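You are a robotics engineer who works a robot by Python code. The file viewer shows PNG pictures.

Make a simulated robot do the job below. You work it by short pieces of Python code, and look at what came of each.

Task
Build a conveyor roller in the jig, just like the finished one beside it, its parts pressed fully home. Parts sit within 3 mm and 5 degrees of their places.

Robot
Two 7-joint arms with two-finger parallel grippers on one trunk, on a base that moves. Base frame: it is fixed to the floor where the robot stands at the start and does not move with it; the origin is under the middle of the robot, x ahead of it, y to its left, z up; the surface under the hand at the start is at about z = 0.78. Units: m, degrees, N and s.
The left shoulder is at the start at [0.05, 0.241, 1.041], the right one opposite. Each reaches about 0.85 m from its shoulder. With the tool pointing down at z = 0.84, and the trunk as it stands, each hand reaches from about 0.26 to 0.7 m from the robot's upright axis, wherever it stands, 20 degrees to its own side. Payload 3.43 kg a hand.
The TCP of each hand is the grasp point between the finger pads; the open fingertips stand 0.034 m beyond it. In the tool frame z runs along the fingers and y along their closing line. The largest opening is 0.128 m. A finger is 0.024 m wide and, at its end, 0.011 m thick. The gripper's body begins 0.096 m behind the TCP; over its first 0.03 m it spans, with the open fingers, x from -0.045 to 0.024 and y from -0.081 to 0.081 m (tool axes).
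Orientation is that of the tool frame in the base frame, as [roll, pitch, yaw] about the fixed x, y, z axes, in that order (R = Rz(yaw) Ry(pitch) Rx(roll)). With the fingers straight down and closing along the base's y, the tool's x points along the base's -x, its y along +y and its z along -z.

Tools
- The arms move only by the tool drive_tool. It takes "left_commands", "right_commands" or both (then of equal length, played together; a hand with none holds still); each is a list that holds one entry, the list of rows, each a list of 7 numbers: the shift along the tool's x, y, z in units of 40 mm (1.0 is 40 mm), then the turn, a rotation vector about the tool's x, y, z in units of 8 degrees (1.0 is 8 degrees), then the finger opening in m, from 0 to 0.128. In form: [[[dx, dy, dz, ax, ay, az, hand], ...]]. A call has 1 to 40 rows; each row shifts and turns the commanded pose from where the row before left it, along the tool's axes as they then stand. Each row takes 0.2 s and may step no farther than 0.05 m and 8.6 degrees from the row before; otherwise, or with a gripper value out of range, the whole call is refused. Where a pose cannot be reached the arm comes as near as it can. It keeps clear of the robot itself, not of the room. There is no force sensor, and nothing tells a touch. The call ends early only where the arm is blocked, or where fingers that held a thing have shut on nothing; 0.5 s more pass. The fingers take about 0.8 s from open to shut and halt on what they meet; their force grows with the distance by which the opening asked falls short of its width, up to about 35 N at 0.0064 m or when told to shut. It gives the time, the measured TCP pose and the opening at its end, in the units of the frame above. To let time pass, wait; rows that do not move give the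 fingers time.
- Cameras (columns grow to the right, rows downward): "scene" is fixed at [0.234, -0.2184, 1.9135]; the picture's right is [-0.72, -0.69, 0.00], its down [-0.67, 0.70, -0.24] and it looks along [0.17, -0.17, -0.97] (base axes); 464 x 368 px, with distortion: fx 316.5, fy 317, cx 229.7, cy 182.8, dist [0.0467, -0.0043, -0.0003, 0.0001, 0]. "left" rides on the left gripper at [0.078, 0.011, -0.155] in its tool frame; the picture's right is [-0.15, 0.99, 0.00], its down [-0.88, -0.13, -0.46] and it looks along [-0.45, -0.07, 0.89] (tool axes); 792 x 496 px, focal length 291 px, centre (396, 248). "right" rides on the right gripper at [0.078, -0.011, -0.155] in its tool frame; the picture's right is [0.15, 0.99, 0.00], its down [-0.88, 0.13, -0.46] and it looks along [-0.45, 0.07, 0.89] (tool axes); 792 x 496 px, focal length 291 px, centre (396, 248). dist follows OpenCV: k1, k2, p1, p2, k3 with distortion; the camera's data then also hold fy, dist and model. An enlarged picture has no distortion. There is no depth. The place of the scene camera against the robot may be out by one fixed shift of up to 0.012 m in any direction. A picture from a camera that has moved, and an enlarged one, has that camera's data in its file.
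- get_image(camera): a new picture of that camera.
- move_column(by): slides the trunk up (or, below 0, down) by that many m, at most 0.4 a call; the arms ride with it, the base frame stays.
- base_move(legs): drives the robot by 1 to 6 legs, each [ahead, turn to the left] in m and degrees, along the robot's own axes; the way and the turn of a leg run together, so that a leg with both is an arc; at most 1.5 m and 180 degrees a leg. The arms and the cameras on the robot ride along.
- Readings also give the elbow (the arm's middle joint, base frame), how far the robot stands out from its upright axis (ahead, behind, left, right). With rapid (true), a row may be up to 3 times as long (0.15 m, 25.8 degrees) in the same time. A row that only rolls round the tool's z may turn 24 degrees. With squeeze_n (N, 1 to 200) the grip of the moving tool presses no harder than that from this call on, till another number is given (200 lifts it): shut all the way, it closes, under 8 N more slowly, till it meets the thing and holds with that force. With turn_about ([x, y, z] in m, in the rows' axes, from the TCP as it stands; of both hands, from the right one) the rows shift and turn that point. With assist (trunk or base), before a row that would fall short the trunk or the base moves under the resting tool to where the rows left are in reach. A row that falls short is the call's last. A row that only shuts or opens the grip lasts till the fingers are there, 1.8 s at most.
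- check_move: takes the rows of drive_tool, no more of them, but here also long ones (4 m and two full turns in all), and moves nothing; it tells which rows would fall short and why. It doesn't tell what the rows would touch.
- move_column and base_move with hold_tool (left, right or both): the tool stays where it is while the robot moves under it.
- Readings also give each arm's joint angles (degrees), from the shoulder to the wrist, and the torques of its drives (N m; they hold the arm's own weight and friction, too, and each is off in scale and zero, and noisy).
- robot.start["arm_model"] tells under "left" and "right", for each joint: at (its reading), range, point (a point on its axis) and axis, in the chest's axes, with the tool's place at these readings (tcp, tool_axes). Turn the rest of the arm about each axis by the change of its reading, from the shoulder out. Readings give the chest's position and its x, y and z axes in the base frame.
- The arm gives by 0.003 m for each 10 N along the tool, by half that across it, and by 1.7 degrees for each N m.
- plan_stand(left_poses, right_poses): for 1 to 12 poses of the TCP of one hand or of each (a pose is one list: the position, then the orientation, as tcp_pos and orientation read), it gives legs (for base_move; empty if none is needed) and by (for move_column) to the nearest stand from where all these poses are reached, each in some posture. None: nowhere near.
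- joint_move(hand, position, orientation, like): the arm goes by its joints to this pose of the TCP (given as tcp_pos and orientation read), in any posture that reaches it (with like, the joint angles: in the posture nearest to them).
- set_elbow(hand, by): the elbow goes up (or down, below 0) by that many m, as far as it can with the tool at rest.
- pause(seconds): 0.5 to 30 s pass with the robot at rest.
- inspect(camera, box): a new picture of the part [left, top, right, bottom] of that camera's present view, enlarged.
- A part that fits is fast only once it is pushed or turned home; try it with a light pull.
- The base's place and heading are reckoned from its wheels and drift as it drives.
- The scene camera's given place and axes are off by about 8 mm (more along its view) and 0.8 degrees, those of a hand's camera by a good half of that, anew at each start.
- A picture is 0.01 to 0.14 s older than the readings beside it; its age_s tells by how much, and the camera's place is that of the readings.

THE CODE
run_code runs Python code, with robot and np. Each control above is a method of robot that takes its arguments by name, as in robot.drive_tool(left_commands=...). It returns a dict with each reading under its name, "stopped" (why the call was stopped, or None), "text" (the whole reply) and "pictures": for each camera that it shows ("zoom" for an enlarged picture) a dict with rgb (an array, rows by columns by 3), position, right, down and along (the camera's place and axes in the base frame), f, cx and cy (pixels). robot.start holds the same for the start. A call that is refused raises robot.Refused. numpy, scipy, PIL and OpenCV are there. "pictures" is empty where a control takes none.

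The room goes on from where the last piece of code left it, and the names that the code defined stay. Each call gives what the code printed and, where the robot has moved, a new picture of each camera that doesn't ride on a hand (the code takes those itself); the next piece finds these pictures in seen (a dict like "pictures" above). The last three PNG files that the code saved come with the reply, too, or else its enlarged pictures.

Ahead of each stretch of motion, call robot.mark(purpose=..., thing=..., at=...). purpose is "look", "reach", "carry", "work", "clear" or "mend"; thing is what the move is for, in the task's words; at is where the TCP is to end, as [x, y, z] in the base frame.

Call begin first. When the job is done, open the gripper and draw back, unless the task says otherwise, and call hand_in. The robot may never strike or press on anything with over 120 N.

Request:
begin()

```text
The code runs in /workdir/runs/start0.
time_s: 0.0
left_tcp_pos: [0.2783, 0.1246, 1.0337]
left_orientation: [-179.8, -0.2, 179.9]
left_opening: 0.1278
left_joint angles: [113.9, 34.8, -66.6, 119.2, -52.5, 109.8, -84.6]
left_joint torques: [9.05, -0.03, 4.78, -3.49, 0.09, 0.01, 0.02]
left_elbow: [0.2879, 0.4038, 1.1584]
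right_tcp_pos: [0.3967, -0.1897, 0.9948]
right_orientation: [-180.0, 0.0, -180.0]
right_opening: 0.1279
right_joint angles: [101.8, 42.2, -68.6, 106.0, -72.0, 115.2, -110.4]
right_joint torques: [7.71, -0.19, 6.26, -1.59, 0.11, -0.18, 0.04]
right_elbow: [0.288, -0.4392, 1.0953]
trunk travel left (down, up): [-0.212, 0.189]
robot x, y, heading: [-0.0003, 0.0005, -0.1]
stands out: [0.442, 0.28, 0.47, 0.504]
chest position: [0.0006, 0.0001, 1.0411]
chest axes: [[1.0, 0.0, 0.0], [0.0, 1.0, 0.0], [0.0, 0.0, 1.0]]
at 0 s; pictures: scene
```

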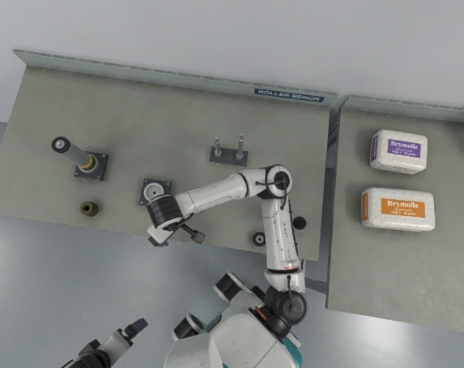

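```python
from PIL import Image
import json
print(robot.start.keys())
print(robot.start['arm_model'])
def save(p,name):
    Image.fromarray(p['rgb']).save(name)
r=robot.inspect(camera='scene',box=[30,110,190,240]); save(r['pictures']['zoom'],'z1.png')
print({k:v for k,v in r['pictures']['zoom'].items() if k!='rgb'}, r['pictures']['zoom']['rgb'].shape)
r=robot.inspect(camera='scene',box=[170,120,330,260]); save(r['pictures']['zoom'],'z2.png')
r=robot.get_image(camera='right'); save(r['pictures']['right'],'r.png')
print({k:v for k,v in r['pictures']['right'].items() if k!='rgb'})
```

```text
dict_keys(['stopped', 'text', 'time_s', 'left_tcp_pos', 'left_orientation', 'left_opening', 'left_joint angles', 'left_joint torques', 'left_elbow', 'right_tcp_pos', 'right_orientation', 'right_opening', 'right_joint angles', 'right_joint torques', 'right_elbow', 'trunk travel left (down, up)', 'robot x, y, heading', 'stands out', 'chest position', 'chest axes', 'pictures', 'arm_model'])
{'left': {'at': [113.94, 34.79, -66.59, 119.18, -52.51, 109.8, -84.55], 'range': [[-66.0, 170.0], [-23.0, 147.0], [-147.0, 147.0], [2.0, 144.0], [-164.0, 164.0], [-115.0, 115.0], [-172.0, 172.0]], 'point': [[0.05, 0.1768, 0.0], [0.05, 0.2412, 0.0], [0.1198, 0.2942, 0.031], [0.289, 0.403, 0.1148], [0.2967, 0.3157, 0.1589], [0.2786, 0.1247, 0.2283], [0.2785, 0.1247, 0.1733]], 'axis': [[0.0, -1.0, 0.0], [-0.4057, 0.0, 0.914], [-0.7506, -0.5706, -0.3332], [0.5795, -0.3263, -0.7468], [0.0889, 0.9362, -0.3401], [0.9955, -0.0949, -0.001], [0.0011, 0.0014, 1.0]], 'slides': [False, False, False, False, False, False, False], 'tcp': [0.2783, 0.1244, -0.0077], 'tool_axes': [[-1.0, -0.0001, 0.0011], [-0.0001, 1.0, -0.0014], [-0.0011, -0.0014, -1.0]]}, 'right': {'at': [101.84, 42.16, -68.61, 106.0, -72.0, 115.16, -110.43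], 'range': [[-66.0, 170.0], [-23.0, 147.0], [-147.0, 147.0], [2.0, 144.0], [-164.0, 164.0], [-115.0, 115.0], [-172.0, 172.0]], 'point': [[0.05, -0.1767, 0.0], [0.05, -0.2411, 0.0], [0.1175, -0.3036, 0.0142], [0.2856, -0.4354, 0.0569], [0.3329, -0.3631, 0.1032], [0.3973, -0.19, 0.1898], [0.3973, -0.19, 0.1348]], 'axis': [[0.0, -1.0, 0.0], [0.2053, 0.0, -0.9787], [0.7255, -0.6712, 0.1522], [-0.4307, -0.2704, 0.861], [0.316, 0.8485, 0.4245], [-0.9371, 0.3491, -0.0002], [-0.0001, -0.0008, -1.0]], 'slides': [False, False, False, False, False, False, False], 'tcp': [0.3973, -0.1901, -0.0462], 'tool_axes': [[-1.0, 0.0, 0.0001], [0.0, 1.0, -0.0008], [-0.0001, -0.0008, -1.0]]}}
{'position': array([ 0.234 , -0.2184,  1.9135]), 'right': array([-0.7196, -0.6944,  0.    ]), 'down': array([-0.6739,  0.6983, -0.2412]), 'along': array([ 0.1675, -0.1736, -0.9705]), 'f': 914.2, 'cx': 572.6, 'cy': 209.2, 'age_s': 0.046} (374, 464, 3)
{'position': array([ 0.3193, -0.2004,  1.1499]), 'right': array([-0.147 ,  0.9891, -0.0021]), 'down': array([0.8807, 0.1319, 0.455 ]), 'along': array([ 0.4502,  0.065 , -0.8905]), 'f': 291.4, 'cx': 396.0, 'cy': 248.0, 'age_s': 0.037}
at 0 s; pictures: z1.png, z2.png, r.png
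```

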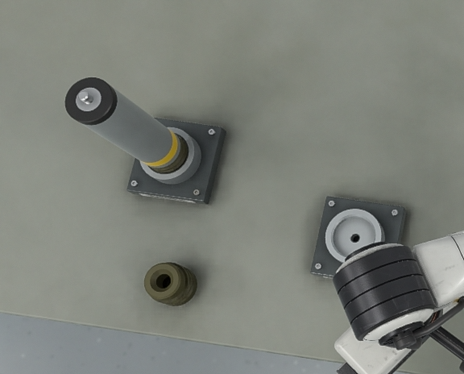

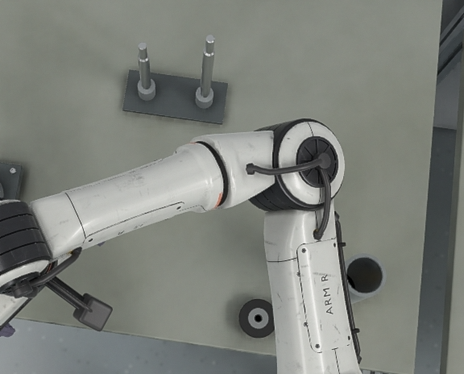

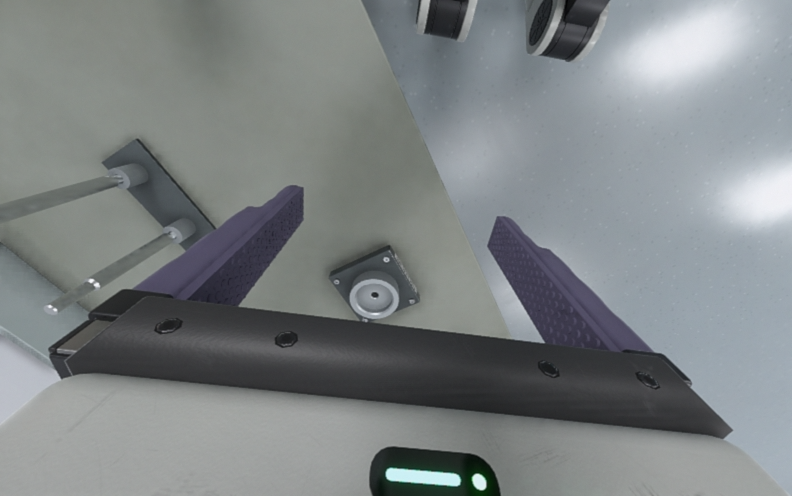

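```python
def zoom(cam,box,name=None,up=1):
    r=robot.inspect(camera=cam,box=box); p=r['pictures']['zoom']
    if name:
        im=Image.fromarray(p['rgb'])
        if up!=1: im=im.resize((int(im.width*up),int(im.height*up)),Image.LANCZOS)
        im.save(name)
    return p
Z={}
Z['ref']=zoom('scene',[45,128,121,188],'z1.png',2)
Z['ol']=zoom('scene',[60,185,120,233],'z2.png',2)
r=robot.get_image(camera='left'); save(r['pictures']['left'],'l.png'); L0=r['pictures']['left']
print({k:v for k,v in r['pictures']['left'].items() if k!='rgb'})
```

```text
{'position': array([0.2016, 0.1375, 1.1873]), 'right': array([ 0.1461,  0.9892, -0.0043]), 'down': array([ 0.8813, -0.1282,  0.4548]), 'along': array([ 0.4493, -0.0702, -0.8906]), 'f': 291.4, 'cx': 396.0, 'cy': 248.0, 'age_s': 0.049}
at 0 s; pictures: z1.png, z2.png, l.png
```

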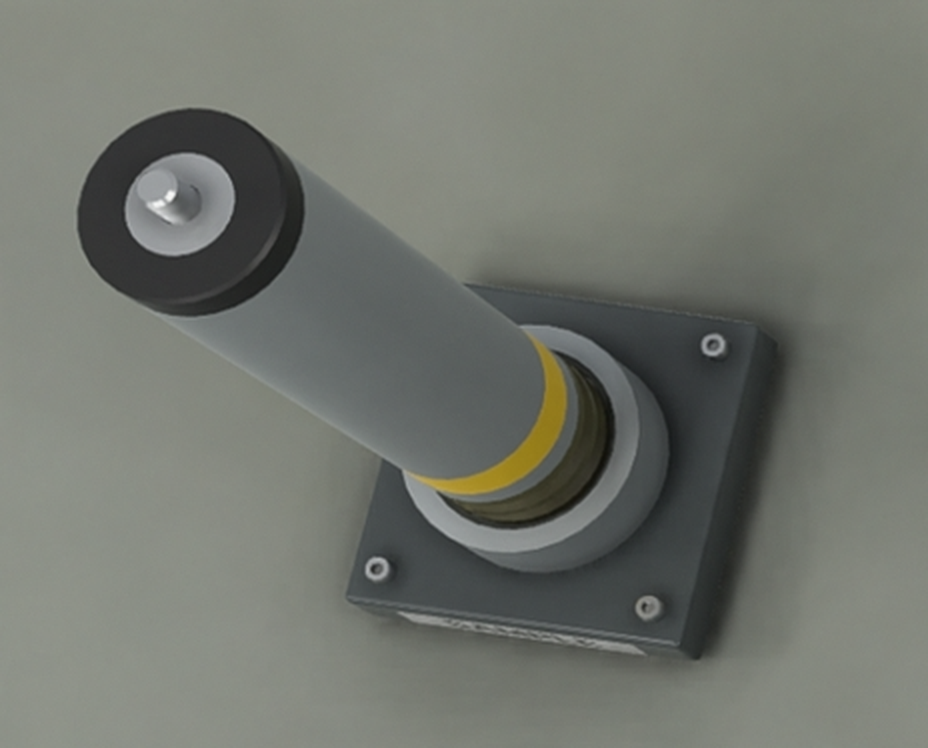

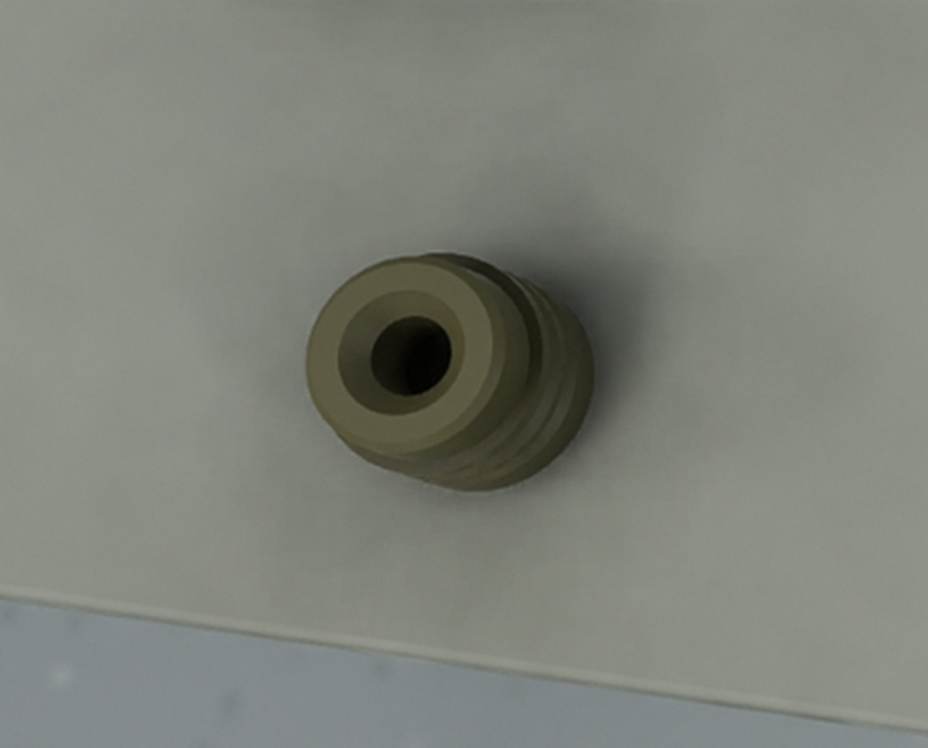

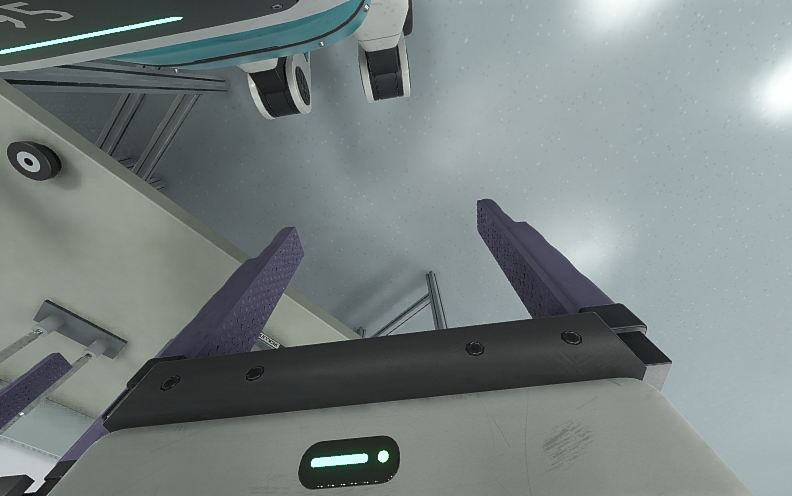

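```python
Z['sh']=zoom('scene',[195,120,265,176],'z1.png',2)
Z['cap']=zoom('scene',[240,200,316,260],'z2.png',2)
r=robot.get_image(camera='scene'); S0=r['pictures']['scene']
Image.fromarray(S0['rgb']).resize((464*3,368*3),Image.LANCZOS).save('s.png')
print({k:v for k,v in S0.items() if k!='rgb'})
```

```text
{'position': array([ 0.234 , -0.2184,  1.9135]), 'right': array([-0.7196, -0.6944,  0.    ]), 'down': array([-0.6739,  0.6983, -0.2412]), 'along': array([ 0.1675, -0.1736, -0.9705]), 'f': 316.5, 'cx': 229.7, 'cy': 182.8, 'fy': 317.0, 'dist': array([ 0.0467, -0.0043, -0.0003,  0.0001,  0.    ]), 'model': 'radial', 'age_s': 0.046}
at 0 s; pictures: z1.png, z2.png, s.png
```

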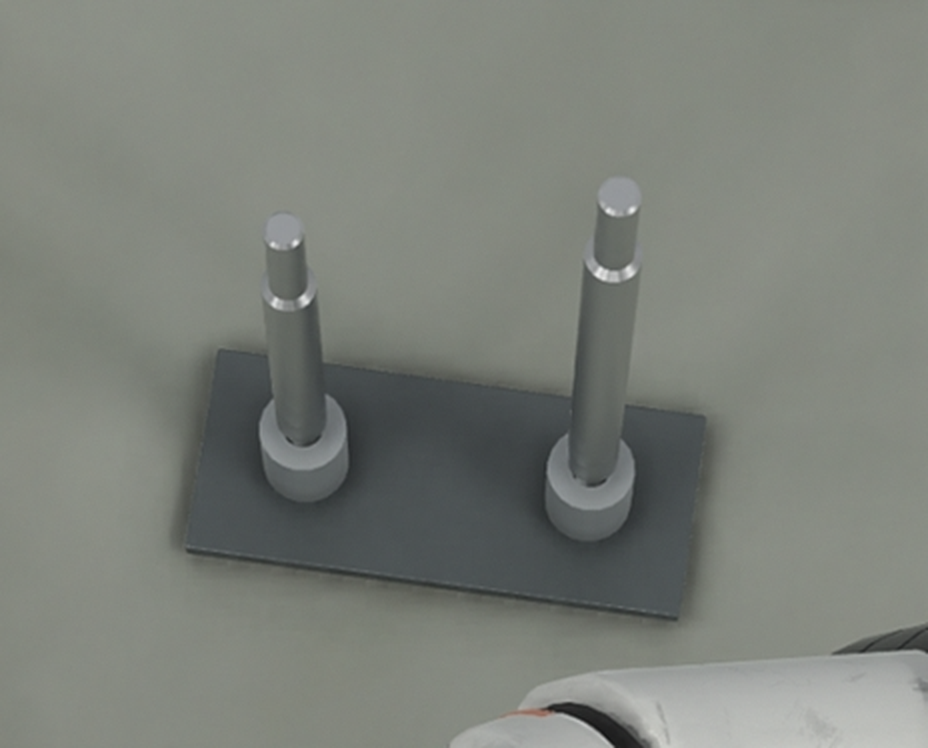

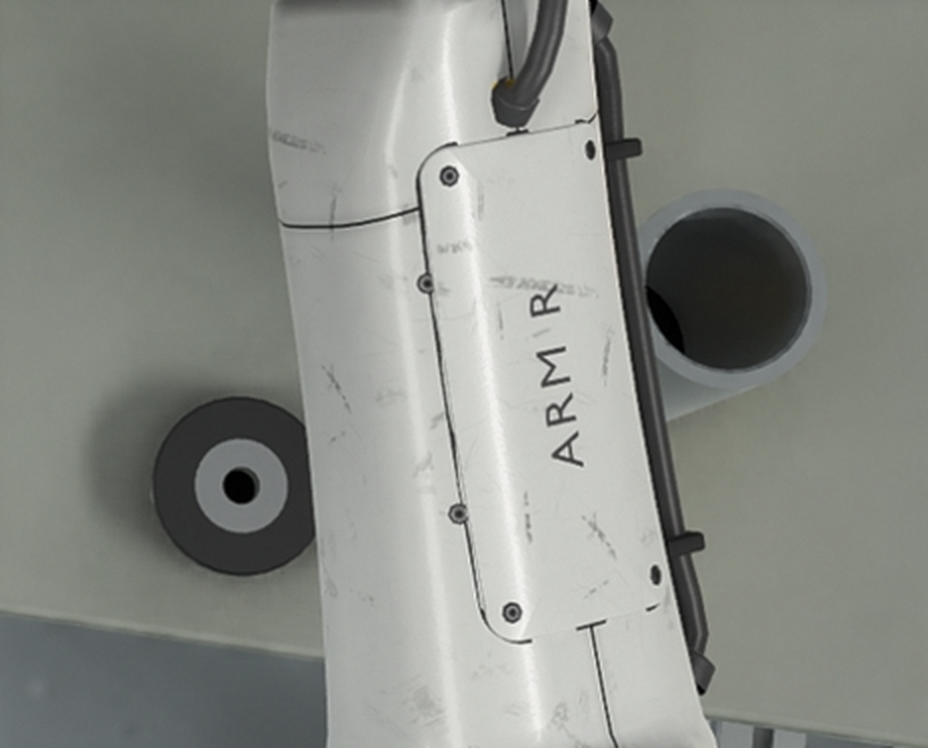

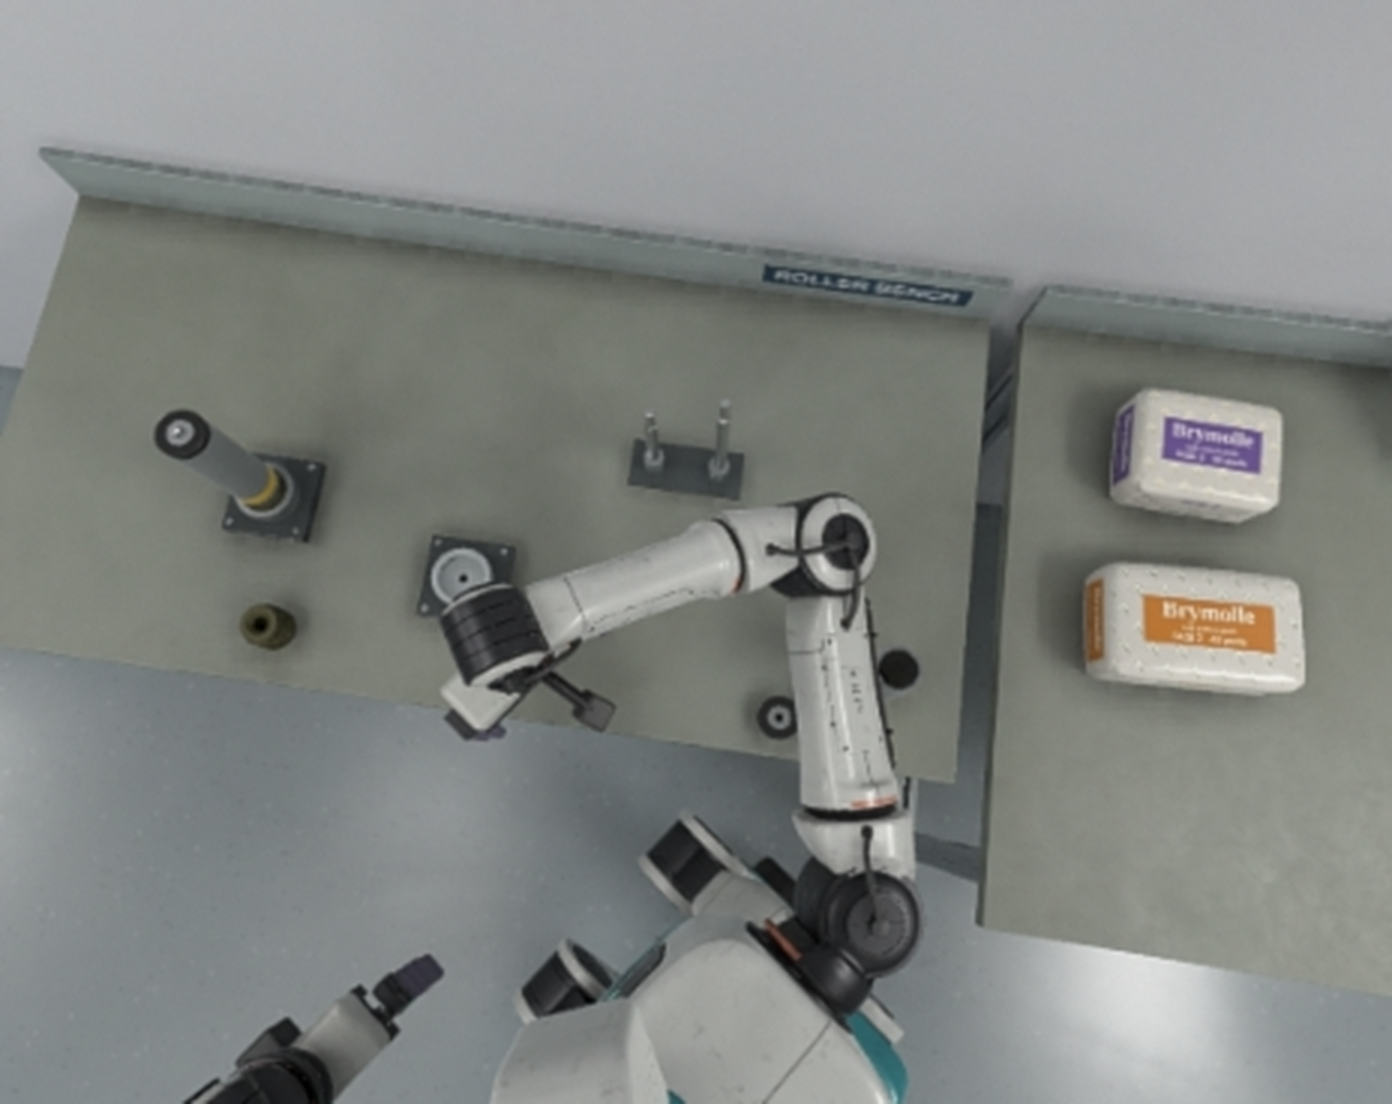

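```python
import cv2
from scipy.spatial.transform import Rotation as Rot
def ray(p,u,v):
    if 'dist' in p:
        K=np.array([[p['f'],0,p['cx']],[0,p['fy'],p['cy']],[0,0,1]])
        x,y=cv2.undistortPoints(np.array([[[u,v]]],float),K,np.array(p['dist']))[0,0]
    else:
        x=(u-p['cx'])/p['f']; y=(v-p['cy'])/p['f']
    d=np.array(p['along'])+x*np.array(p['right'])+y*np.array(p['down'])
    return np.array(p['position']),d/np.linalg.norm(d)
def onz(p,u,v,z):
    o,d=ray(p,u,v); return o+d*(z-o[2])/d[2]
def proj(p,X):
    X=np.asarray(X,float)-p['position']
    x=X@p['right']/(X@p['along']); y=X@p['down']/(X@p['along'])
    if 'dist' in p:
        k=p['dist']; r2=x*x+y*y; s=1+k[0]*r2+k[1]*r2*r2
        return np.stack([p['cx']+p['f']*x*s,p['cy']+p['fy']*y*s],-1)
    return np.stack([p['cx']+p['f']*x,p['cy']+p['f']*y],-1)
def tri(rs):
    A=np.zeros((3,3));b=np.zeros(3)
    for o,d in rs:
        M=np.eye(3)-np.outer(d,d);A+=M;b+=M@o
    X=np.linalg.solve(A,b)
    return X,[float(np.linalg.norm(np.cross(X-o,d))) for o,d in rs]
np.set_printoptions(precision=4,suppress=True,linewidth=160)
for n,(u,v),z in [('edgeL',(0,648),.78),('edgeR',(955,781),.78),('backR',(988,322),.78),('backL',(80,197),.78),('olive',(273,628),.78),('ref',(274,497),.79),('jig',(463,577),.80),('shS',(654,465),.785),('shL',(718,473),.785),('cap',(778,717),.81),('tube',(899,669),.93),('t2 corner',(978,923),.78)]:
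    print(n,onz(S0,u/3,v/3,z))
Z['lcap']=zoom('left',[0,120,132,203],'z1.png')
Z['lsh']=zoom('left',[0,285,240,435],'z2.png')
Z['rjig']=zoom('right',[305,240,445,328],'z3.png')
```

```text
edgeL [0.9277 0.2267 0.78  ]
edgeR [ 0.0175 -0.4355  0.78  ]
backR [ 0.3604 -0.9078  0.78  ]
backL [ 1.3398 -0.206   0.78  ]
olive [ 0.7194 -0.0055  0.78  ]
ref [ 0.8388 -0.1128  0.79  ]
jig [ 0.5964 -0.2044  0.8   ]
shS [ 0.5349 -0.467   0.785 ]
shL [ 0.4701 -0.515   0.785 ]
cap [ 0.2133 -0.3436  0.81  ]
tube [ 0.159  -0.4526  0.93  ]
t2 corner [-0.0979 -0.336   0.78  ]
at 0 s; pictures: z1.png, z2.png, z3.png
```

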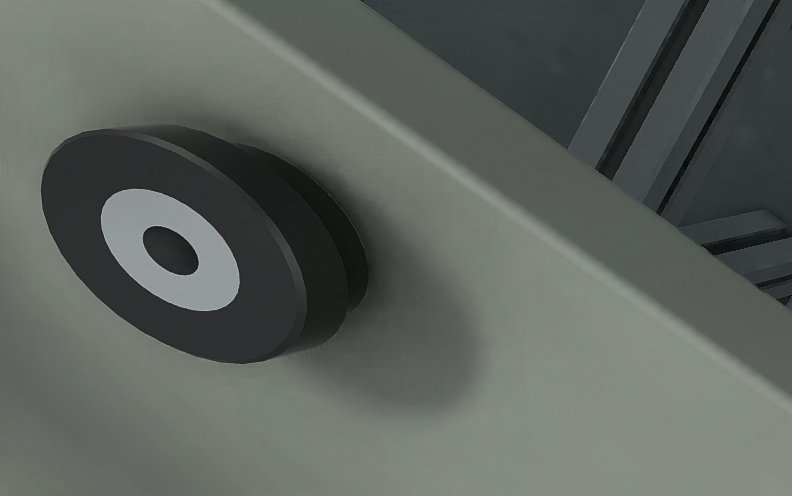

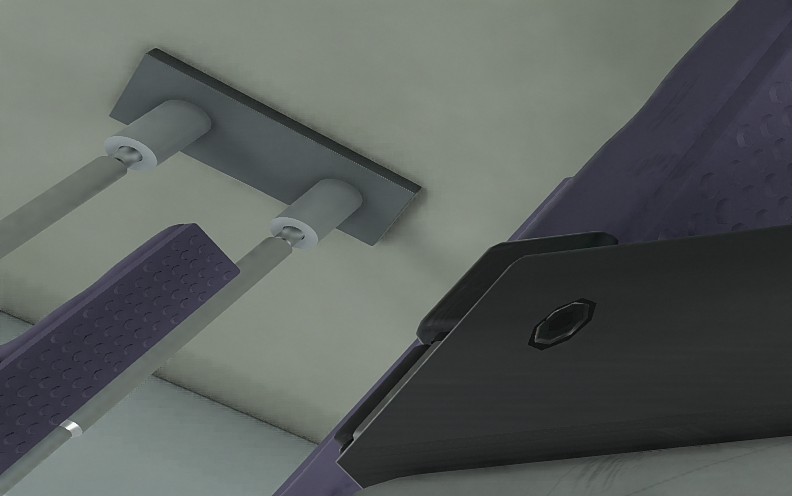

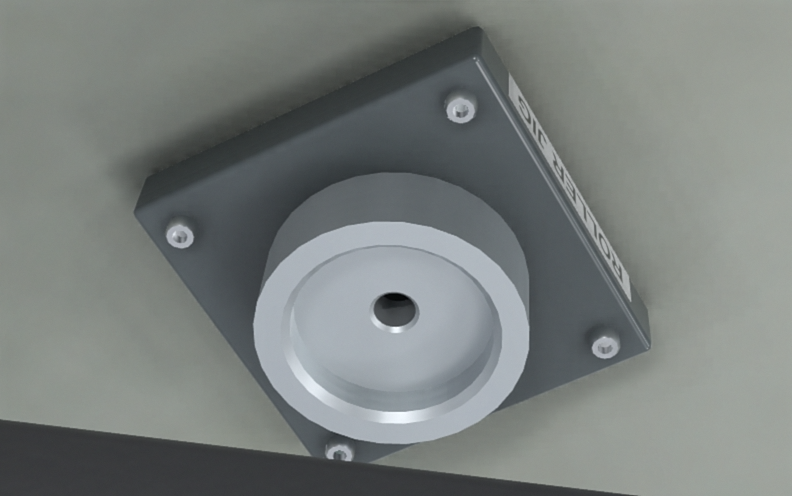

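```python
Z['sjig']=zoom('scene',[120,165,196,225],'z1.png',2)
Z['rsh']=zoom('right',[90,130,230,260],'z2.png')
Z['rsh2']=zoom('right',[20,250,152,333],'z3.png')
for k in Z: print(k,Z[k]['rgb'].shape,Z[k]['f'],Z[k]['cx'],Z[k]['cy'])
```

```text
ref (374, 464, 3) 1985.5 1141.4 340.9
ol (374, 464, 3) 2480.9 1316.0 -17.0
sh (374, 464, 3) 2098.8 229.8 416.7
cap (374, 464, 3) 1941.5 -63.3 -101.3
lcap (496, 792, 3) 1741.5 2366.5 764.9
lsh (496, 792, 3) 961.7 1306.8 -121.6
rjig (496, 792, 3) 1642.5 514.4 45.1
sjig (374, 464, 3) 1945.6 670.6 111.9
rsh (496, 792, 3) 1111.9 1296.4 450.2
rsh2 (496, 792, 3) 1741.5 2248.5 -12.0
at 0 s; pictures: z1.png, z2.png, z3.png
```

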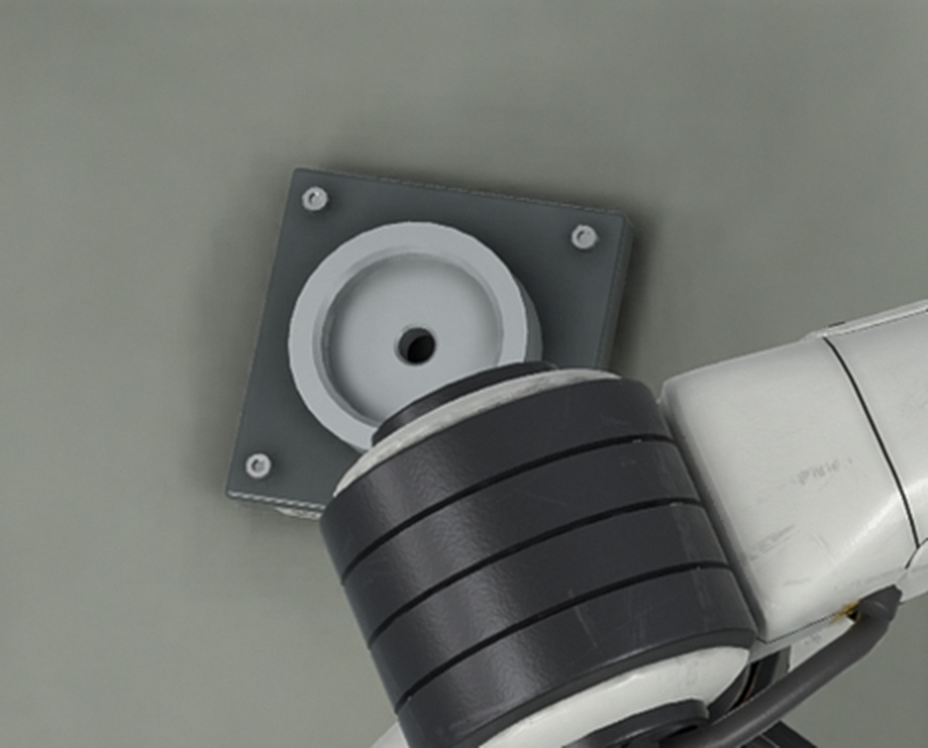

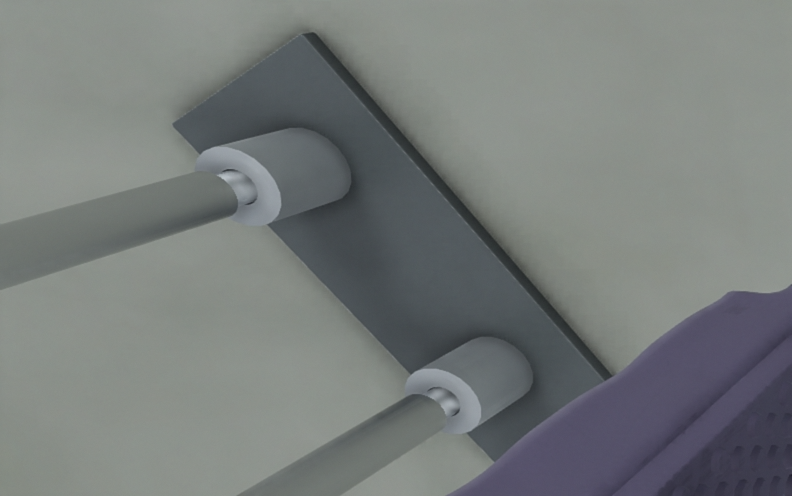

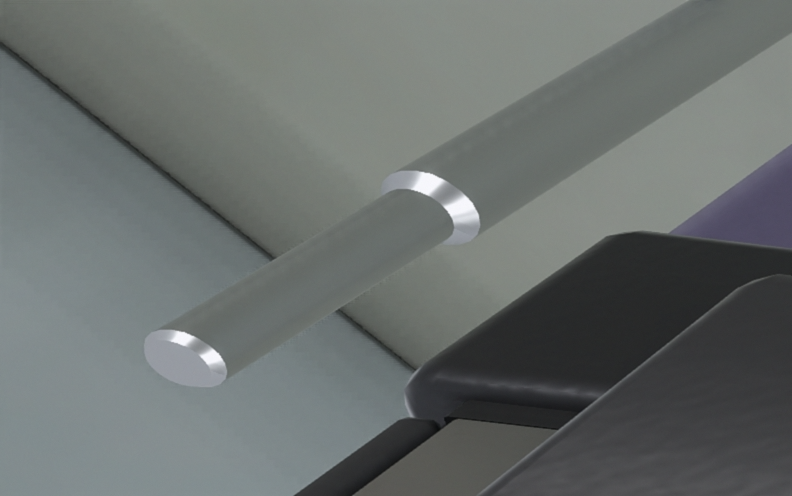

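```python
from scipy.optimize import least_squares
def corr(p,c):
    # c: 3 shift + 3 rotvec, in the camera's own axes
    R=np.stack([p['right'],p['down'],p['along']],1)
    U,_,Vt=np.linalg.svd(R); R=U@Vt
    R2=R@Rot.from_rotvec(c[3:6]).as_matrix()
    q=dict(p); q['position']=np.array(p['position'])+R@c[:3]; q['right'],q['down'],q['along']=R2.T
    return q
def h(u,v): return ((u+.5)/2-.5,(v+.5)/2-.5)
obs=[('sBL','s','sjig',h(314,198)),('sBR','s','sjig',h(584,237)),('sFL','s','sjig',h(258,465)),('hole','s','sjig',h(415,346)),
('sBL','r','rjig',(339,454)),('sBR','r','rjig',(180,236)),('sFL','r','rjig',(605,347)),('hole','r','rjig',(395,312)),
('BL','s','sh',h(219,350)),('BR','s','sh',h(706,415)),('FR','s','sh',h(678,615)),('FL','s','sh',h(186,548)),
('FR','r','rsh',(304,33)),('BR','r','rsh',(173,124)),('FR','l','lsh',(146,52)),('BR','l','lsh',(109,115)),('FL','l','lsh',(415,193)),('BL','l','lsh',(373,246)),
('pS','s','sh',h(303,431)),('pL','s','sh',h(591,471)),('pL','r','rsh',(238,185)),('pS','r','rsh',(443,400)),('pL','l','lsh',(131,153)),('pS','l','lsh',(294,234)),
('tS','s','sh',h(284,229)),('tS','r','rsh2',(180,362)),('shS','s','sh',h(290,287)),('shS','r','rsh2',(432,207)),('shS','l','lsh',(72,428)),
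('cap','s','cap',h(241,486)),('cap','l','lcap',(171,250))]
names=sorted({o[0] for o in obs})
X0={n:tri([ray(Z[o[2]],*o[3]) for o in obs if o[0]==n]) for n in names}
for n in names: print(n,X0[n])
ci={'s':0,'r':1,'l':2}
def res(x):
    C=x[:18].reshape(3,6);P=x[18:].reshape(-1,3);r=[]
    for n,c,k,uv in obs:
        r+=list((proj(corr(Z[k],C[ci[c]]),P[names.index(n)])-uv)/(0.7 if c=='s' else 1.5))
    r+=list(C[0,:3]/.008)+list(C[0,3:]/.01)+list(C[1,:3]/.003)+list(C[1,3:]/.005)+list(C[2,:3]/.003)+list(C[2,3:]/.005)
    g=lambda n:P[names.index(n)]
    r+=[(g(a)[2]-g(b)[2])/.0005 for a,b in [('sBL','sBR'),('sBL','sFL'),('BL','BR'),('BL','FR'),('BL','FL'),('pS','pL')]]
    return np.array(r)
s=least_squares(res,np.r_[np.zeros(18),np.concatenate([X0[n][0] for n in names])])
C=s.x[:18].reshape(3,6);P=dict(zip(names,s.x[18:].reshape(-1,3)))
print(C,s.cost);
for n in names: print(n,P[n])
CS=C[0].copy();CR=C[1].copy();CL=C[2].copy()
def zat(p,u,v,xy):
    o,d=ray(p,u,v); t=((np.array(xy)-o[:2])@d[:2])/(d[:2]@d[:2]); X=o+t*d; return X
pr=corr(Z['ref'],CS); zs=P['sBL'][2]
a,b,c=[onz(pr,*h(*uv),zs) for uv in [(713,345),(377,568),(648,607)]]
ref=(a+b)/2;print('ref',ref,np.linalg.norm(a-c),np.linalg.norm(b-c),np.linalg.norm(P['sBL']-P['sBR']))
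for n,uv in [('tip',(157,186)),('captop',(180,204)),('cuptop',(519,438))]: print(n,zat(pr,*h(*uv),ref[:2]))
ps=corr(Z['sh'],CS)
for n,uv,k in [('tS',(284,229),'pS'),('tL',(619,195),'pL'),('shL',(612,259),'pL'),('shS',(290,287),'pS')]: print(n,zat(ps,*h(*uv),P[k][:2]))
```

```text
BL (array([ 0.5739, -0.4775,  0.781 ]), [0.004615397699991328, 0.004615397699991556])
BR (array([ 0.4542, -0.5578,  0.7806]), [0.01016151588551545, 0.011404215954235724, 0.003077943542568494])
FL (array([ 0.5385, -0.429 ,  0.7807]), [0.004918443064838038, 0.004918443064838047])
FR (array([ 0.4184, -0.5078,  0.7814]), [0.010795437913053086, 0.011848586962930393, 0.0027083591487318324])
cap (array([ 0.2077, -0.3452,  0.8025]), [0.004405085824640413, 0.004405085824640385])
hole (array([ 0.6096, -0.1979,  0.7575]), [0.004446836505757511, 0.004446836505757523])
pL (array([ 0.4608, -0.5157,  0.809 ]), [0.009489759233493565, 0.010830459456240508, 0.0029643631019721233])
pS (array([ 0.5282, -0.47  ,  0.8064]), [0.00838814299277238, 0.009819026883977962, 0.004058495434644053])
sBL (array([ 0.667 , -0.2083,  0.7554]), [0.003991051227315773, 0.003991051227315883])
sBR (array([ 0.6028, -0.2607,  0.7418]), [0.0013351865488320284, 0.0013351865488323142])
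sFL (array([ 0.6145, -0.1376,  0.7583]), [0.007256388239475083, 0.007256388239475139])
shS (array([ 0.5308, -0.4717,  0.915 ]), [0.005884373278266279, 0.007531986790016455, 0.0028886539750180365])
tS (array([ 0.5329, -0.4743,  0.9481]), [0.006014107151273329, 0.006014107151273429])
[[-0.0068 -0.0009  0.0084 -0.0168  0.0114  0.0012]
 [-0.0013  0.0031  0.0037 -0.     -0.0053 -0.0032]
 [-0.0006 -0.0036 -0.0052 -0.0053  0.0027  0.0065]] 14.346386885993653
BL [ 0.5543 -0.463   0.793 ]
BR [ 0.4433 -0.5435  0.793 ]
FL [ 0.5203 -0.4156  0.793 ]
FR [ 0.4091 -0.4958  0.7929]
cap [ 0.1977 -0.3354  0.8096]
hole [ 0.573  -0.1969  0.8121]
pL [ 0.4496 -0.5019  0.8216]
pS [ 0.5135 -0.4559  0.8215]
sBL [ 0.6285 -0.2064  0.8034]
sBR [ 0.5641 -0.2528  0.8036]
sFL [ 0.5824 -0.1418  0.8033]
shS [ 0.5158 -0.4571  0.9268]
tS [ 0.5165 -0.4576  0.9631]
ref [ 0.814  -0.1099  0.8034] 0.07899788227231268 0.07881796166946271 0.07941004910692168
tip [ 0.8142 -0.1112  1.0239]
captop [ 0.8141 -0.1107  1.0127]
cuptop [ 0.814  -0.1097  0.8217]
tS [ 0.514  -0.4554  0.9718]
tL [ 0.4512 -0.5007  1.021 ]
shL [ 0.451  -0.5009  0.981 ]
shS [ 0.5138 -0.4556  0.9328]
at 0 s; pictures: none, as the robot has not moved
```

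```python
from scipy.ndimage import map_coordinates, gaussian_filter
def circ(c,r,ang=None,R=None):
    a=np.linspace(0,2*np.pi,121) if ang is None else ang
    v=np.stack([np.cos(a),np.sin(a),0*a],1)*r
    if R is not None: v=v@R.T
    return np.asarray(c)+v
def overlay(p,circles,name,up=2,pts=(),gain=1.0):
    im=cv2.resize(p['rgb'],None,fx=up,fy=up,interpolation=cv2.INTER_CUBIC)
    if gain!=1: im=(255*(im/255.)**(1/gain)).astype(np.uint8)
    cols=[(255,0,0),(0,255,0),(0,128,255),(255,255,0),(255,0,255),(0,255,255)]
    for i,cc in enumerate(circles):
        uv=(proj(p,circ(cc[0],cc[1],R=cc[2] if len(cc)>2 else None))+.5)*up-.5
        for q in uv[::2]:
            if np.all(np.abs(q)<5000): cv2.circle(im,(int(round(q[0])),int(round(q[1]))),1,cols[i%6],-1)
    for X in pts:
        q=(proj(p,X)+.5)*up-.5; cv2.drawMarker(im,(int(q[0]),int(q[1])),(255,0,0),cv2.MARKER_CROSS,12,1)
    Image.fromarray(im).save(name)
def fitc(p,uvs,z):
    Q=np.array([onz(p,u,v,z)[:2] for u,v in uvs])
    A=np.c_[2*Q,np.ones(len(Q))]; s=np.linalg.lstsq(A,(Q**2).sum(1),rcond=None)[0]
    r=np.sqrt(s[2]+s[0]**2+s[1]**2)
    return np.r_[s[:2],z],r,np.std(np.linalg.norm(Q-s[:2],axis=1))
H=lambda L:[h(*a) for a in L]
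print('ref cap',fitc(pr,H([(78,215),(190,108),(285,200),(170,303)]),1.012))
print('ref cup',fitc(pr,H([(638,430),(510,552),(402,470),(530,324)]),.8217))
pj=corr(Z['rjig'],CR)
print('cup outer',fitc(pj,[(253,326),(391,222),(529,335),(391,443)],.8217))
print('cup chamfer',fitc(pj,[(282,328),(391,245),(501,335),(391,423)],.8217))
po=corr(Z['ol'],CS)
ob=fitc(po,H([(594,375),(570,445),(480,491),(575,315),(425,482)]),.787);print('ol bottom',ob)
print('ol top',zat(po,*h(401,352),ob[0][:2]))
zt=zat(po,*h(401,352),ob[0][:2])[2]
print('csk',fitc(po,H([(338,358),(405,290),(465,348),(398,414)]),zt))
print('spig',fitc(po,H([(306,360),(410,256),(506,350),(400,455)]),zt-.003))
print('hole',fitc(po,H([(371,358),(413,316),(451,353),(409,395)]),zt-.006))
pc=corr(Z['cap'],CS)
print('cap',fitc(pc,H([(153,486),(241,396),(241,576),(305,424)]),.81))
print('tube out',fitc(pc,H([(826,290),(726,189),(726,389),(648,226)]),.937))
print('tube in',fitc(pc,H([(808,290),(726,208),(726,370),(647,275)]),.937))
c=ob[0][:2]
overlay(po,[(np.r_[c,.787],.025),(np.r_[c,.822],.025),(np.r_[c,.822],.0205),(np.r_[c,zt-.003],.0205)],'z1.png',gain=1.8)
c=ref[:2]
overlay(pr,[(np.r_[c,.847],.025),(np.r_[c,1.0],.025),(np.r_[c,1.012],.025),(np.r_[c,.8217],.0325)],'z2.png',gain=1.5)
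```

```text
ref cap (array([ 0.8142, -0.1108,  1.012 ]), np.float64(0.024232315125970932), np.float64(7.482931454756781e-05))
ref cup (array([ 0.8141, -0.1099,  0.8217]), np.float64(0.033461466266576374), np.float64(0.00010311285640708308))
cup outer (array([ 0.5733, -0.1972,  0.8217]), np.float64(0.03367984542654559), np.float64(0.00018924362283169655))
cup chamfer (array([ 0.5733, -0.1971,  0.8217]), np.float64(0.02693895988183381), np.float64(4.965936669814897e-05))
ol bottom (array([ 0.6936, -0.0041,  0.787 ]), np.float64(0.024690977726368538), np.float64(0.00019606223178916013))
ol top [ 0.6938 -0.0046  0.8314]
csk (array([ 0.6938, -0.0047,  0.8314]), np.float64(0.013627966600202783), np.float64(3.6735072176119905e-05))
spig (array([ 0.6938, -0.0043,  0.8284]), np.float64(0.021734572721288446), np.float64(0.00013902915425368135))
hole (array([ 0.6942, -0.0044,  0.8254]), np.float64(0.008682240625520341), np.float64(2.4540032401058042e-05))
cap (array([ 0.1975, -0.3356,  0.81  ]), np.float64(0.024741104906356868), np.float64(2.2372018700420832e-05))
tube out (array([ 0.1478, -0.4413,  0.937 ]), np.float64(0.024785593781811686), np.float64(0.0001169603896357105))
tube in (array([ 0.1478, -0.4413,  0.937 ]), np.float64(0.020174333407995872), np.float64(5.873566288316426e-06))
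at 0 s; pictures: z1.png, z2.png
```

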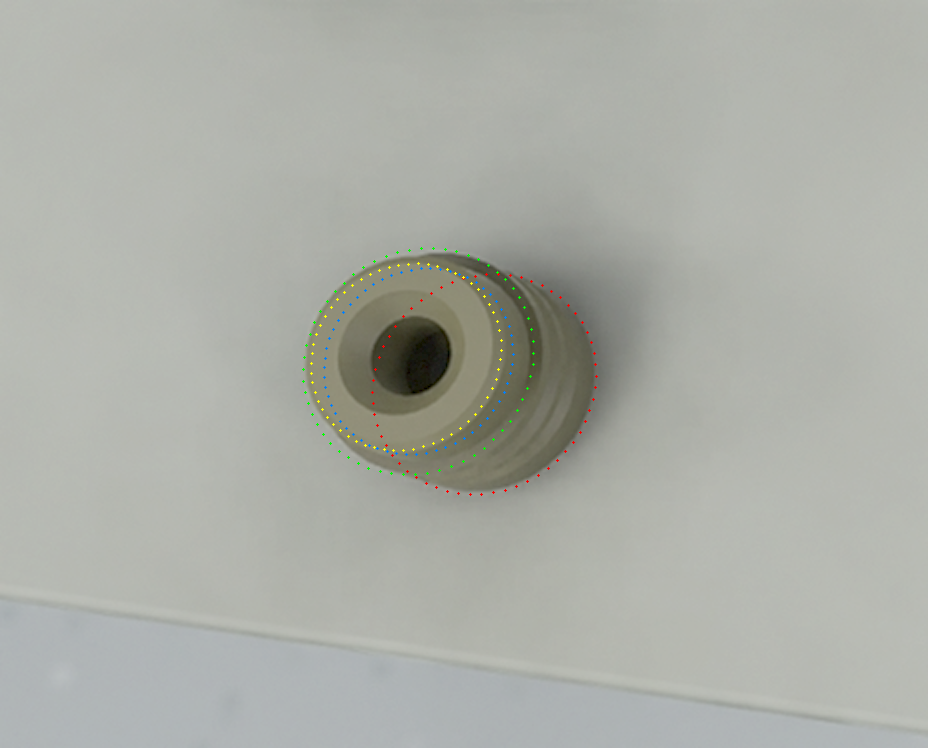

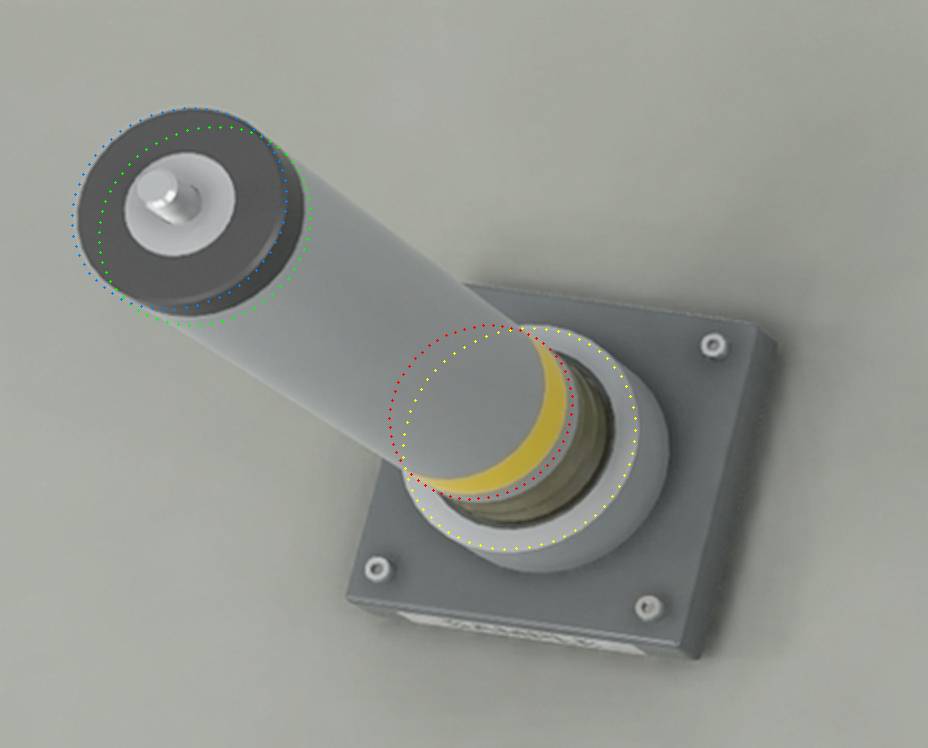

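```python
AM=robot.start['arm_model']
def fk(q,hand='right'):
    m=AM[hand]; R=np.eye(3); t=np.zeros(3); pts=[]
    for i in range(7):
        p=np.array(m['point'][i]);a=np.array(m['axis'][i]);a=a/np.linalg.norm(a)
        pts.append((R@p+t,R@a))
        Ri=Rot.from_rotvec(a*np.radians(q[i]-m['at'][i])).as_matrix()
        t=t+R@(p-Ri@p); R=R@Ri
    return R@np.array(m['tcp'])+t, R@np.array(m['tool_axes']).T, pts
def Rdown(yaw): return Rot.from_euler('xyz',[180,0,180+yaw],degrees=True).as_matrix()
def ik(p,R,q0=None,hand='right'):
    m=AM[hand]; rg=np.array(m['range']); q0=np.clip(np.array(m['at'] if q0 is None else q0),rg[:,0]+1,rg[:,1]-1)
    def f(q):
        a,B,_=fk(q,hand); mg=np.minimum(q-rg[:,0],rg[:,1]-q)
        return np.r_[(a-p)*1000,Rot.from_matrix(B@R.T).as_rotvec()*300,0.05*np.maximum(0,20-mg),0.002*(q-q0)]
    s=least_squares(f,q0,bounds=(rg[:,0],rg[:,1]),max_nfev=80)
    return s.x,np.linalg.norm(s.fun[:6]),np.min(np.minimum(s.x-rg[:,0],rg[:,1]-s.x))
T={'olive':(0.694,-0.004,.835),'jig':(.573,-.197,.86),'jighi':(.573,-.197,1.16),'shaft':(.45,-.501,1.0),'shafthi':(.45,-.501,1.08),'tube':(.148,-.441,.90),'cap':(.198,-.336,.83)}
print(robot.plan_stand(right_poses=[list(v)+[180,0,140] for v in T.values()])['text'])
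for (bx,by,hd) in [(0.33,0.19,-54),(0.28,0.13,-45),(0.22,0.08,-30),(0.25,0.04,-40),(0.2,0.0,-30)]:
    print('stand',bx,by,hd,'n=',.588*bx-.809*by)
    Rb=Rot.from_euler('z',hd,degrees=True).as_matrix()
    for n,v in T.items():
        q,e,mg=ik(Rb.T@(np.array(v)-[bx,by,1.21]),Rb.T@Rdown(-54))
        print('  ',n,q.round(0),round(e,2),round(mg,1),'elbow',(Rb@fk(q)[2][3][0]+[bx,by,1.21]).round(2))
```

```text
legs: [[0.0, 14.0], [0.3092, 0.0], [0.0, -14.0]]
by: 0.0
stand 0.33 0.19 -54 n= 0.04032999999999998
   olive [  67.  -21.  -90.   60. -113.   86.  -98.] 0.01 2.3 elbow [ 0.42 -0.13  1.1 ]
   jig [  75.   16.  -91.   87. -104.   84. -108.] 0.0 30.8 elbow [ 0.28 -0.27  1.13]
   jighi [ 120.   14.  -97.   80.  -62.   95. -114.] 0.0 19.8 elbow [ 0.28 -0.24  1.36]
   shaft [  92.   27.  -89.   42.  -90.   93. -165.] 0.02 6.6 elbow [ 0.23 -0.3   1.22]
   shafthi [ 103.   24.  -98.   36.  -81.   98. -169.] 0.02 3.5 elbow [ 0.24 -0.29  1.27]
   tube [  87.   82. -100.   91.  -91.   77. -171.] 0.02 1.3 elbow [-0.05 -0.22  1.2 ]
   cap [  70.   83.  -96.  112. -103.   67. -148.] 0.0 24.2 elbow [-0.05 -0.22  1.19]
stand 0.28 0.13 -45 n= 0.059469999999999995
   olive [  68.  -23.  -90.   55. -112.   84.  -93.] 8.99 0.0 elbow [ 0.42 -0.16  1.1 ]
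   jig [  74.   16.  -90.   90. -105.   85.  -96.] 0.0 29.8 elbow [ 0.3  -0.33  1.13]
   jighi [ 120.   14.  -96.   83.  -62.   95. -102.] 0.0 19.9 elbow [ 0.29 -0.3   1.36]
   shaft [  90.   43.  -84.   70.  -92.   95. -145.] 0.0 20.0 elbow [ 0.17 -0.39  1.21]
   shafthi [ 109.   41. -103.   66.  -77.   95. -147.] 0.0 19.8 elbow [ 0.18 -0.38  1.28]
   tube [  68.   98.  -84.  112.  -93.   74. -156.] 0.0 15.7 elbow [-0.09 -0.28  1.22]
   cap [  69.   91. -102.  128. -111.   64. -129.] 0.0 15.7 elbow [-0.07 -0.3   1.2 ]
stand 0.22 0.08 -30 n= 0.06464
   olive [  71.  -23.  -90.   42. -107.   82.  -90.] 2.94 0.0 elbow [ 0.44 -0.16  1.12]
   jig [  73.   22.  -89.   93. -106.   86.  -84.] 0.0 29.2 elbow [ 0.34 -0.38  1.12]
   jighi [121.  20. -97.  87. -62.  95. -90.] 0.0 19.9 elbow [ 0.32 -0.36  1.36]
   shaft [  89.   62.  -84.   89.  -90.   95. -129.] 0.0 20.0 elbow [ 0.15 -0.46  1.21]
   shafthi [ 117.   59. -109.   85.  -77.   95. -131.] 0.0 19.8 elbow [ 0.15 -0.46  1.28]
   tube [  74.  119.  -97.  129.  -97.   69. -145.] 0.0 14.5 elbow [-0.11 -0.33  1.24]
   cap [  69.  103. -112.  142. -123.   61. -109.] 0.01 2.4 elbow [-0.05 -0.39  1.22]
stand 0.25 0.04 -40 n= 0.11463999999999999
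   olive [  66.  -23.  -90.   59. -114.   81.  -83.] 46.88 0.0 elbow [ 0.42 -0.23  1.1 ]
   jig [  73.    9.  -91.   91. -107.   87.  -83.] 0.0 28.4 elbow [ 0.34 -0.39  1.12]
   jighi [119.   8. -91.  85. -62.  95. -88.] 0.0 19.9 elbow [ 0.33 -0.37  1.36]
   shaft [  89.   50.  -85.   92.  -90.   95. -125.] 0.0 20.0 elbow [ 0.15 -0.49  1.21]
   shafthi [ 111.   48. -101.   88.  -77.   95. -127.] 0.0 19.8 elbow [ 0.15 -0.48  1.28]
   tube [  74.  110.  -95.  134. -100.   72. -140.] 0.01 9.9 elbow [-0.12 -0.35  1.23]
   cap [  84.   91. -127.  144. -127.   66. -105.] 2.13 0.0 elbow [-0.06 -0.42  1.2 ]
stand 0.2 0.0 -30 n= 0.1176
   olive [  69.  -23.  -90.   50. -110.   78.  -82.] 53.02 0.0 elbow [ 0.42 -0.24  1.11]
   jig [  73.   10.  -90.   88. -106.   86.  -77.] 0.0 28.6 elbow [ 0.36 -0.41  1.12]
   jighi [119.   8. -93.  81. -62.  95. -82.] 0.0 19.9 elbow [ 0.35 -0.39  1.36]
   shaft [  89.   58.  -84.  100.  -90.   95. -114.] 0.0 20.0 elbow [ 0.15 -0.54  1.21]
   shafthi [ 114.   56. -103.   97.  -76.   95. -116.] 0.0 19.8 elbow [ 0.15 -0.53  1.28]
   tube [  81.  120. -105.  144. -105.   73. -130.] 4.17 0.0 elbow [-0.13 -0.41  1.23]
   cap [  79.   85. -129.  144. -131.   64.  -87.] 30.46 0.0 elbow [ 0.01 -0.52  1.19]
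at 0 s; pictures: scene
```

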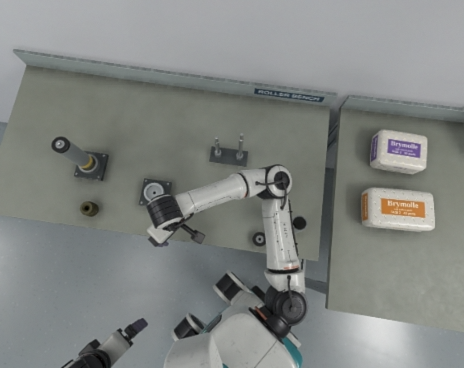

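```python
Sc=corr(S0,CS)
for n,(u,v),z in [('FRwheel',(665,838),.1),('FLwheel',(540,968),.1),('RR',(903,1035),.1),('teal',(905,1070),.4),('chest',(620,975),1.1)]:
    print(n,onz(Sc,u/3,v/3,z))
for (bx,by,hd,zc,yw) in [(0.28,0.09,-28,1.19,-30),(0.30,0.08,-22,1.19,-30),(0.30,0.10,-28,1.19,-30),(0.32,0.11,-30,1.19,-30)]:
    print('stand',bx,by,hd,'n=',.588*bx-.809*by)
    Rb=Rot.from_euler('z',hd,degrees=True).as_matrix()
    for n,v in T.items():
        q,e,mg=ik(Rb.T@(np.array(v)-[bx,by,zc]),Rb.T@Rdown(yw))
        print('  ',n,q.round(0),round(e,2),round(mg,1),'elbow',(Rb@fk(q)[2][3][0]+[bx,by,zc]).round(2))
```

```text
FRwheel [ 0.1738 -0.1106  0.1   ]
FLwheel [0.1819 0.1957 0.1   ]
RR [-0.3475 -0.164   0.1   ]
teal [-0.2809 -0.1403  0.4   ]
chest [ 0.1657 -0.0716  1.1   ]
stand 0.28 0.09 -28 n= 0.09183000000000001
   olive [  72.   -8.  -90.   72. -108.   86.  -98.] 0.0 15.3 elbow [ 0.5  -0.23  1.1 ]
   jig [  73.   35.  -89.  111. -106.   87. -102.] 0.0 27.6 elbow [ 0.36 -0.41  1.11]
   jighi [ 128.   31.  -99.  101.  -56.   95. -110.] 0.0 19.8 elbow [ 0.33 -0.38  1.36]
   shaft [ 101.   76.  -95.   98.  -87.   95. -156.] 0.0 16.3 elbow [ 0.15 -0.45  1.21]
   shafthi [ 137.   70. -127.   94.  -74.   97. -158.] 0.0 14.1 elbow [ 0.16 -0.44  1.27]
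   tube [  35.  132.  -81.  132.  -90.   43. -172.] 27.07 0.0 elbow [-0.   -0.31  1.35]
   cap [  57.  121. -107.  144. -120.   51. -147.] 0.01 0.1 elbow [-0.03 -0.33  1.26]
stand 0.3 0.08 -22 n= 0.11167999999999997
   olive [  74.    1.  -93.   84. -106.   85.  -88.] 0.0 23.8 elbow [ 0.54 -0.26  1.1 ]
   jig [  71.   44.  -88.  122. -107.   88.  -94.] 0.0 22.4 elbow [ 0.39 -0.43  1.11]
   jighi [ 133.   40. -101.  111.  -54.   95. -103.] 0.0 19.8 elbow [ 0.36 -0.4   1.36]
   shaft [  81.   90.  -73.  107.  -87.   98. -155.] 0.0 17.0 elbow [ 0.16 -0.46  1.19]
   shafthi [ 148.   86. -128.  103.  -81.  109. -154.] 0.01 6.2 elbow [ 0.17 -0.46  1.22]
   tube [   4.  140.  -90.  135.  -90.    4. -172.] 35.76 0.0 elbow [ 0.16 -0.35  1.42]
   cap [  37.  129. -108.  144. -131.   30. -139.] 4.53 0.0 elbow [ 0.06 -0.36  1.33]
stand 0.3 0.1 -28 n= 0.09549999999999996
   olive [  72.   -4.  -92.   79. -107.   86.  -95.] 0.0 19.4 elbow [ 0.51 -0.24  1.1 ]
   jig [  73.   39.  -88.  115. -106.   87. -101.] 0.0 27.6 elbow [ 0.36 -0.41  1.12]
   jighi [ 130.   35. -100.  105.  -55.   95. -110.] 0.0 19.8 elbow [ 0.33 -0.38  1.36]
   shaft [ 103.   79.  -97.   99.  -87.   96. -158.] 0.0 13.6 elbow [ 0.16 -0.44  1.21]
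   shafthi [ 139.   73. -128.   94.  -76.   99. -160.] 0.01 12.0 elbow [ 0.16 -0.43  1.26]
   tube [  25.  134.  -81.  131.  -90.   33. -172.] 37.58 0.0 elbow [ 0.05 -0.31  1.37]
   cap [  53.  124. -106.  142. -118.   46. -152.] 0.01 2.2 elbow [-0.01 -0.31  1.28]
stand 0.32 0.11 -30 n= 0.09917
   olive [  74.   -2.  -94.   83. -106.   85.  -93.] 0.0 20.7 elbow [ 0.52 -0.24  1.1 ]
   jig [  73.   40.  -89.  117. -106.   87. -103.] 0.0 26.6 elbow [ 0.36 -0.4   1.12]
   jighi [ 131.   37. -100.  107.  -55.   95. -111.] 0.0 19.8 elbow [ 0.33 -0.37  1.36]
   shaft [ 102.   79.  -96.   97.  -87.   96. -161.] 0.01 10.7 elbow [ 0.16 -0.42  1.2 ]
   shafthi [ 139.   73. -127.   93.  -76.   99. -163.] 0.01 9.1 elbow [ 0.17 -0.42  1.26]
   tube [  18.  134.  -78.  130.  -90.   28. -172.] 45.39 0.0 elbow [ 0.07 -0.3   1.38]
   cap [  37.  123.  -95.  139. -116.   37. -152.] 0.01 4.7 elbow [ 0.03 -0.31  1.31]
at 0 s; pictures: none, as the robot has not moved
```

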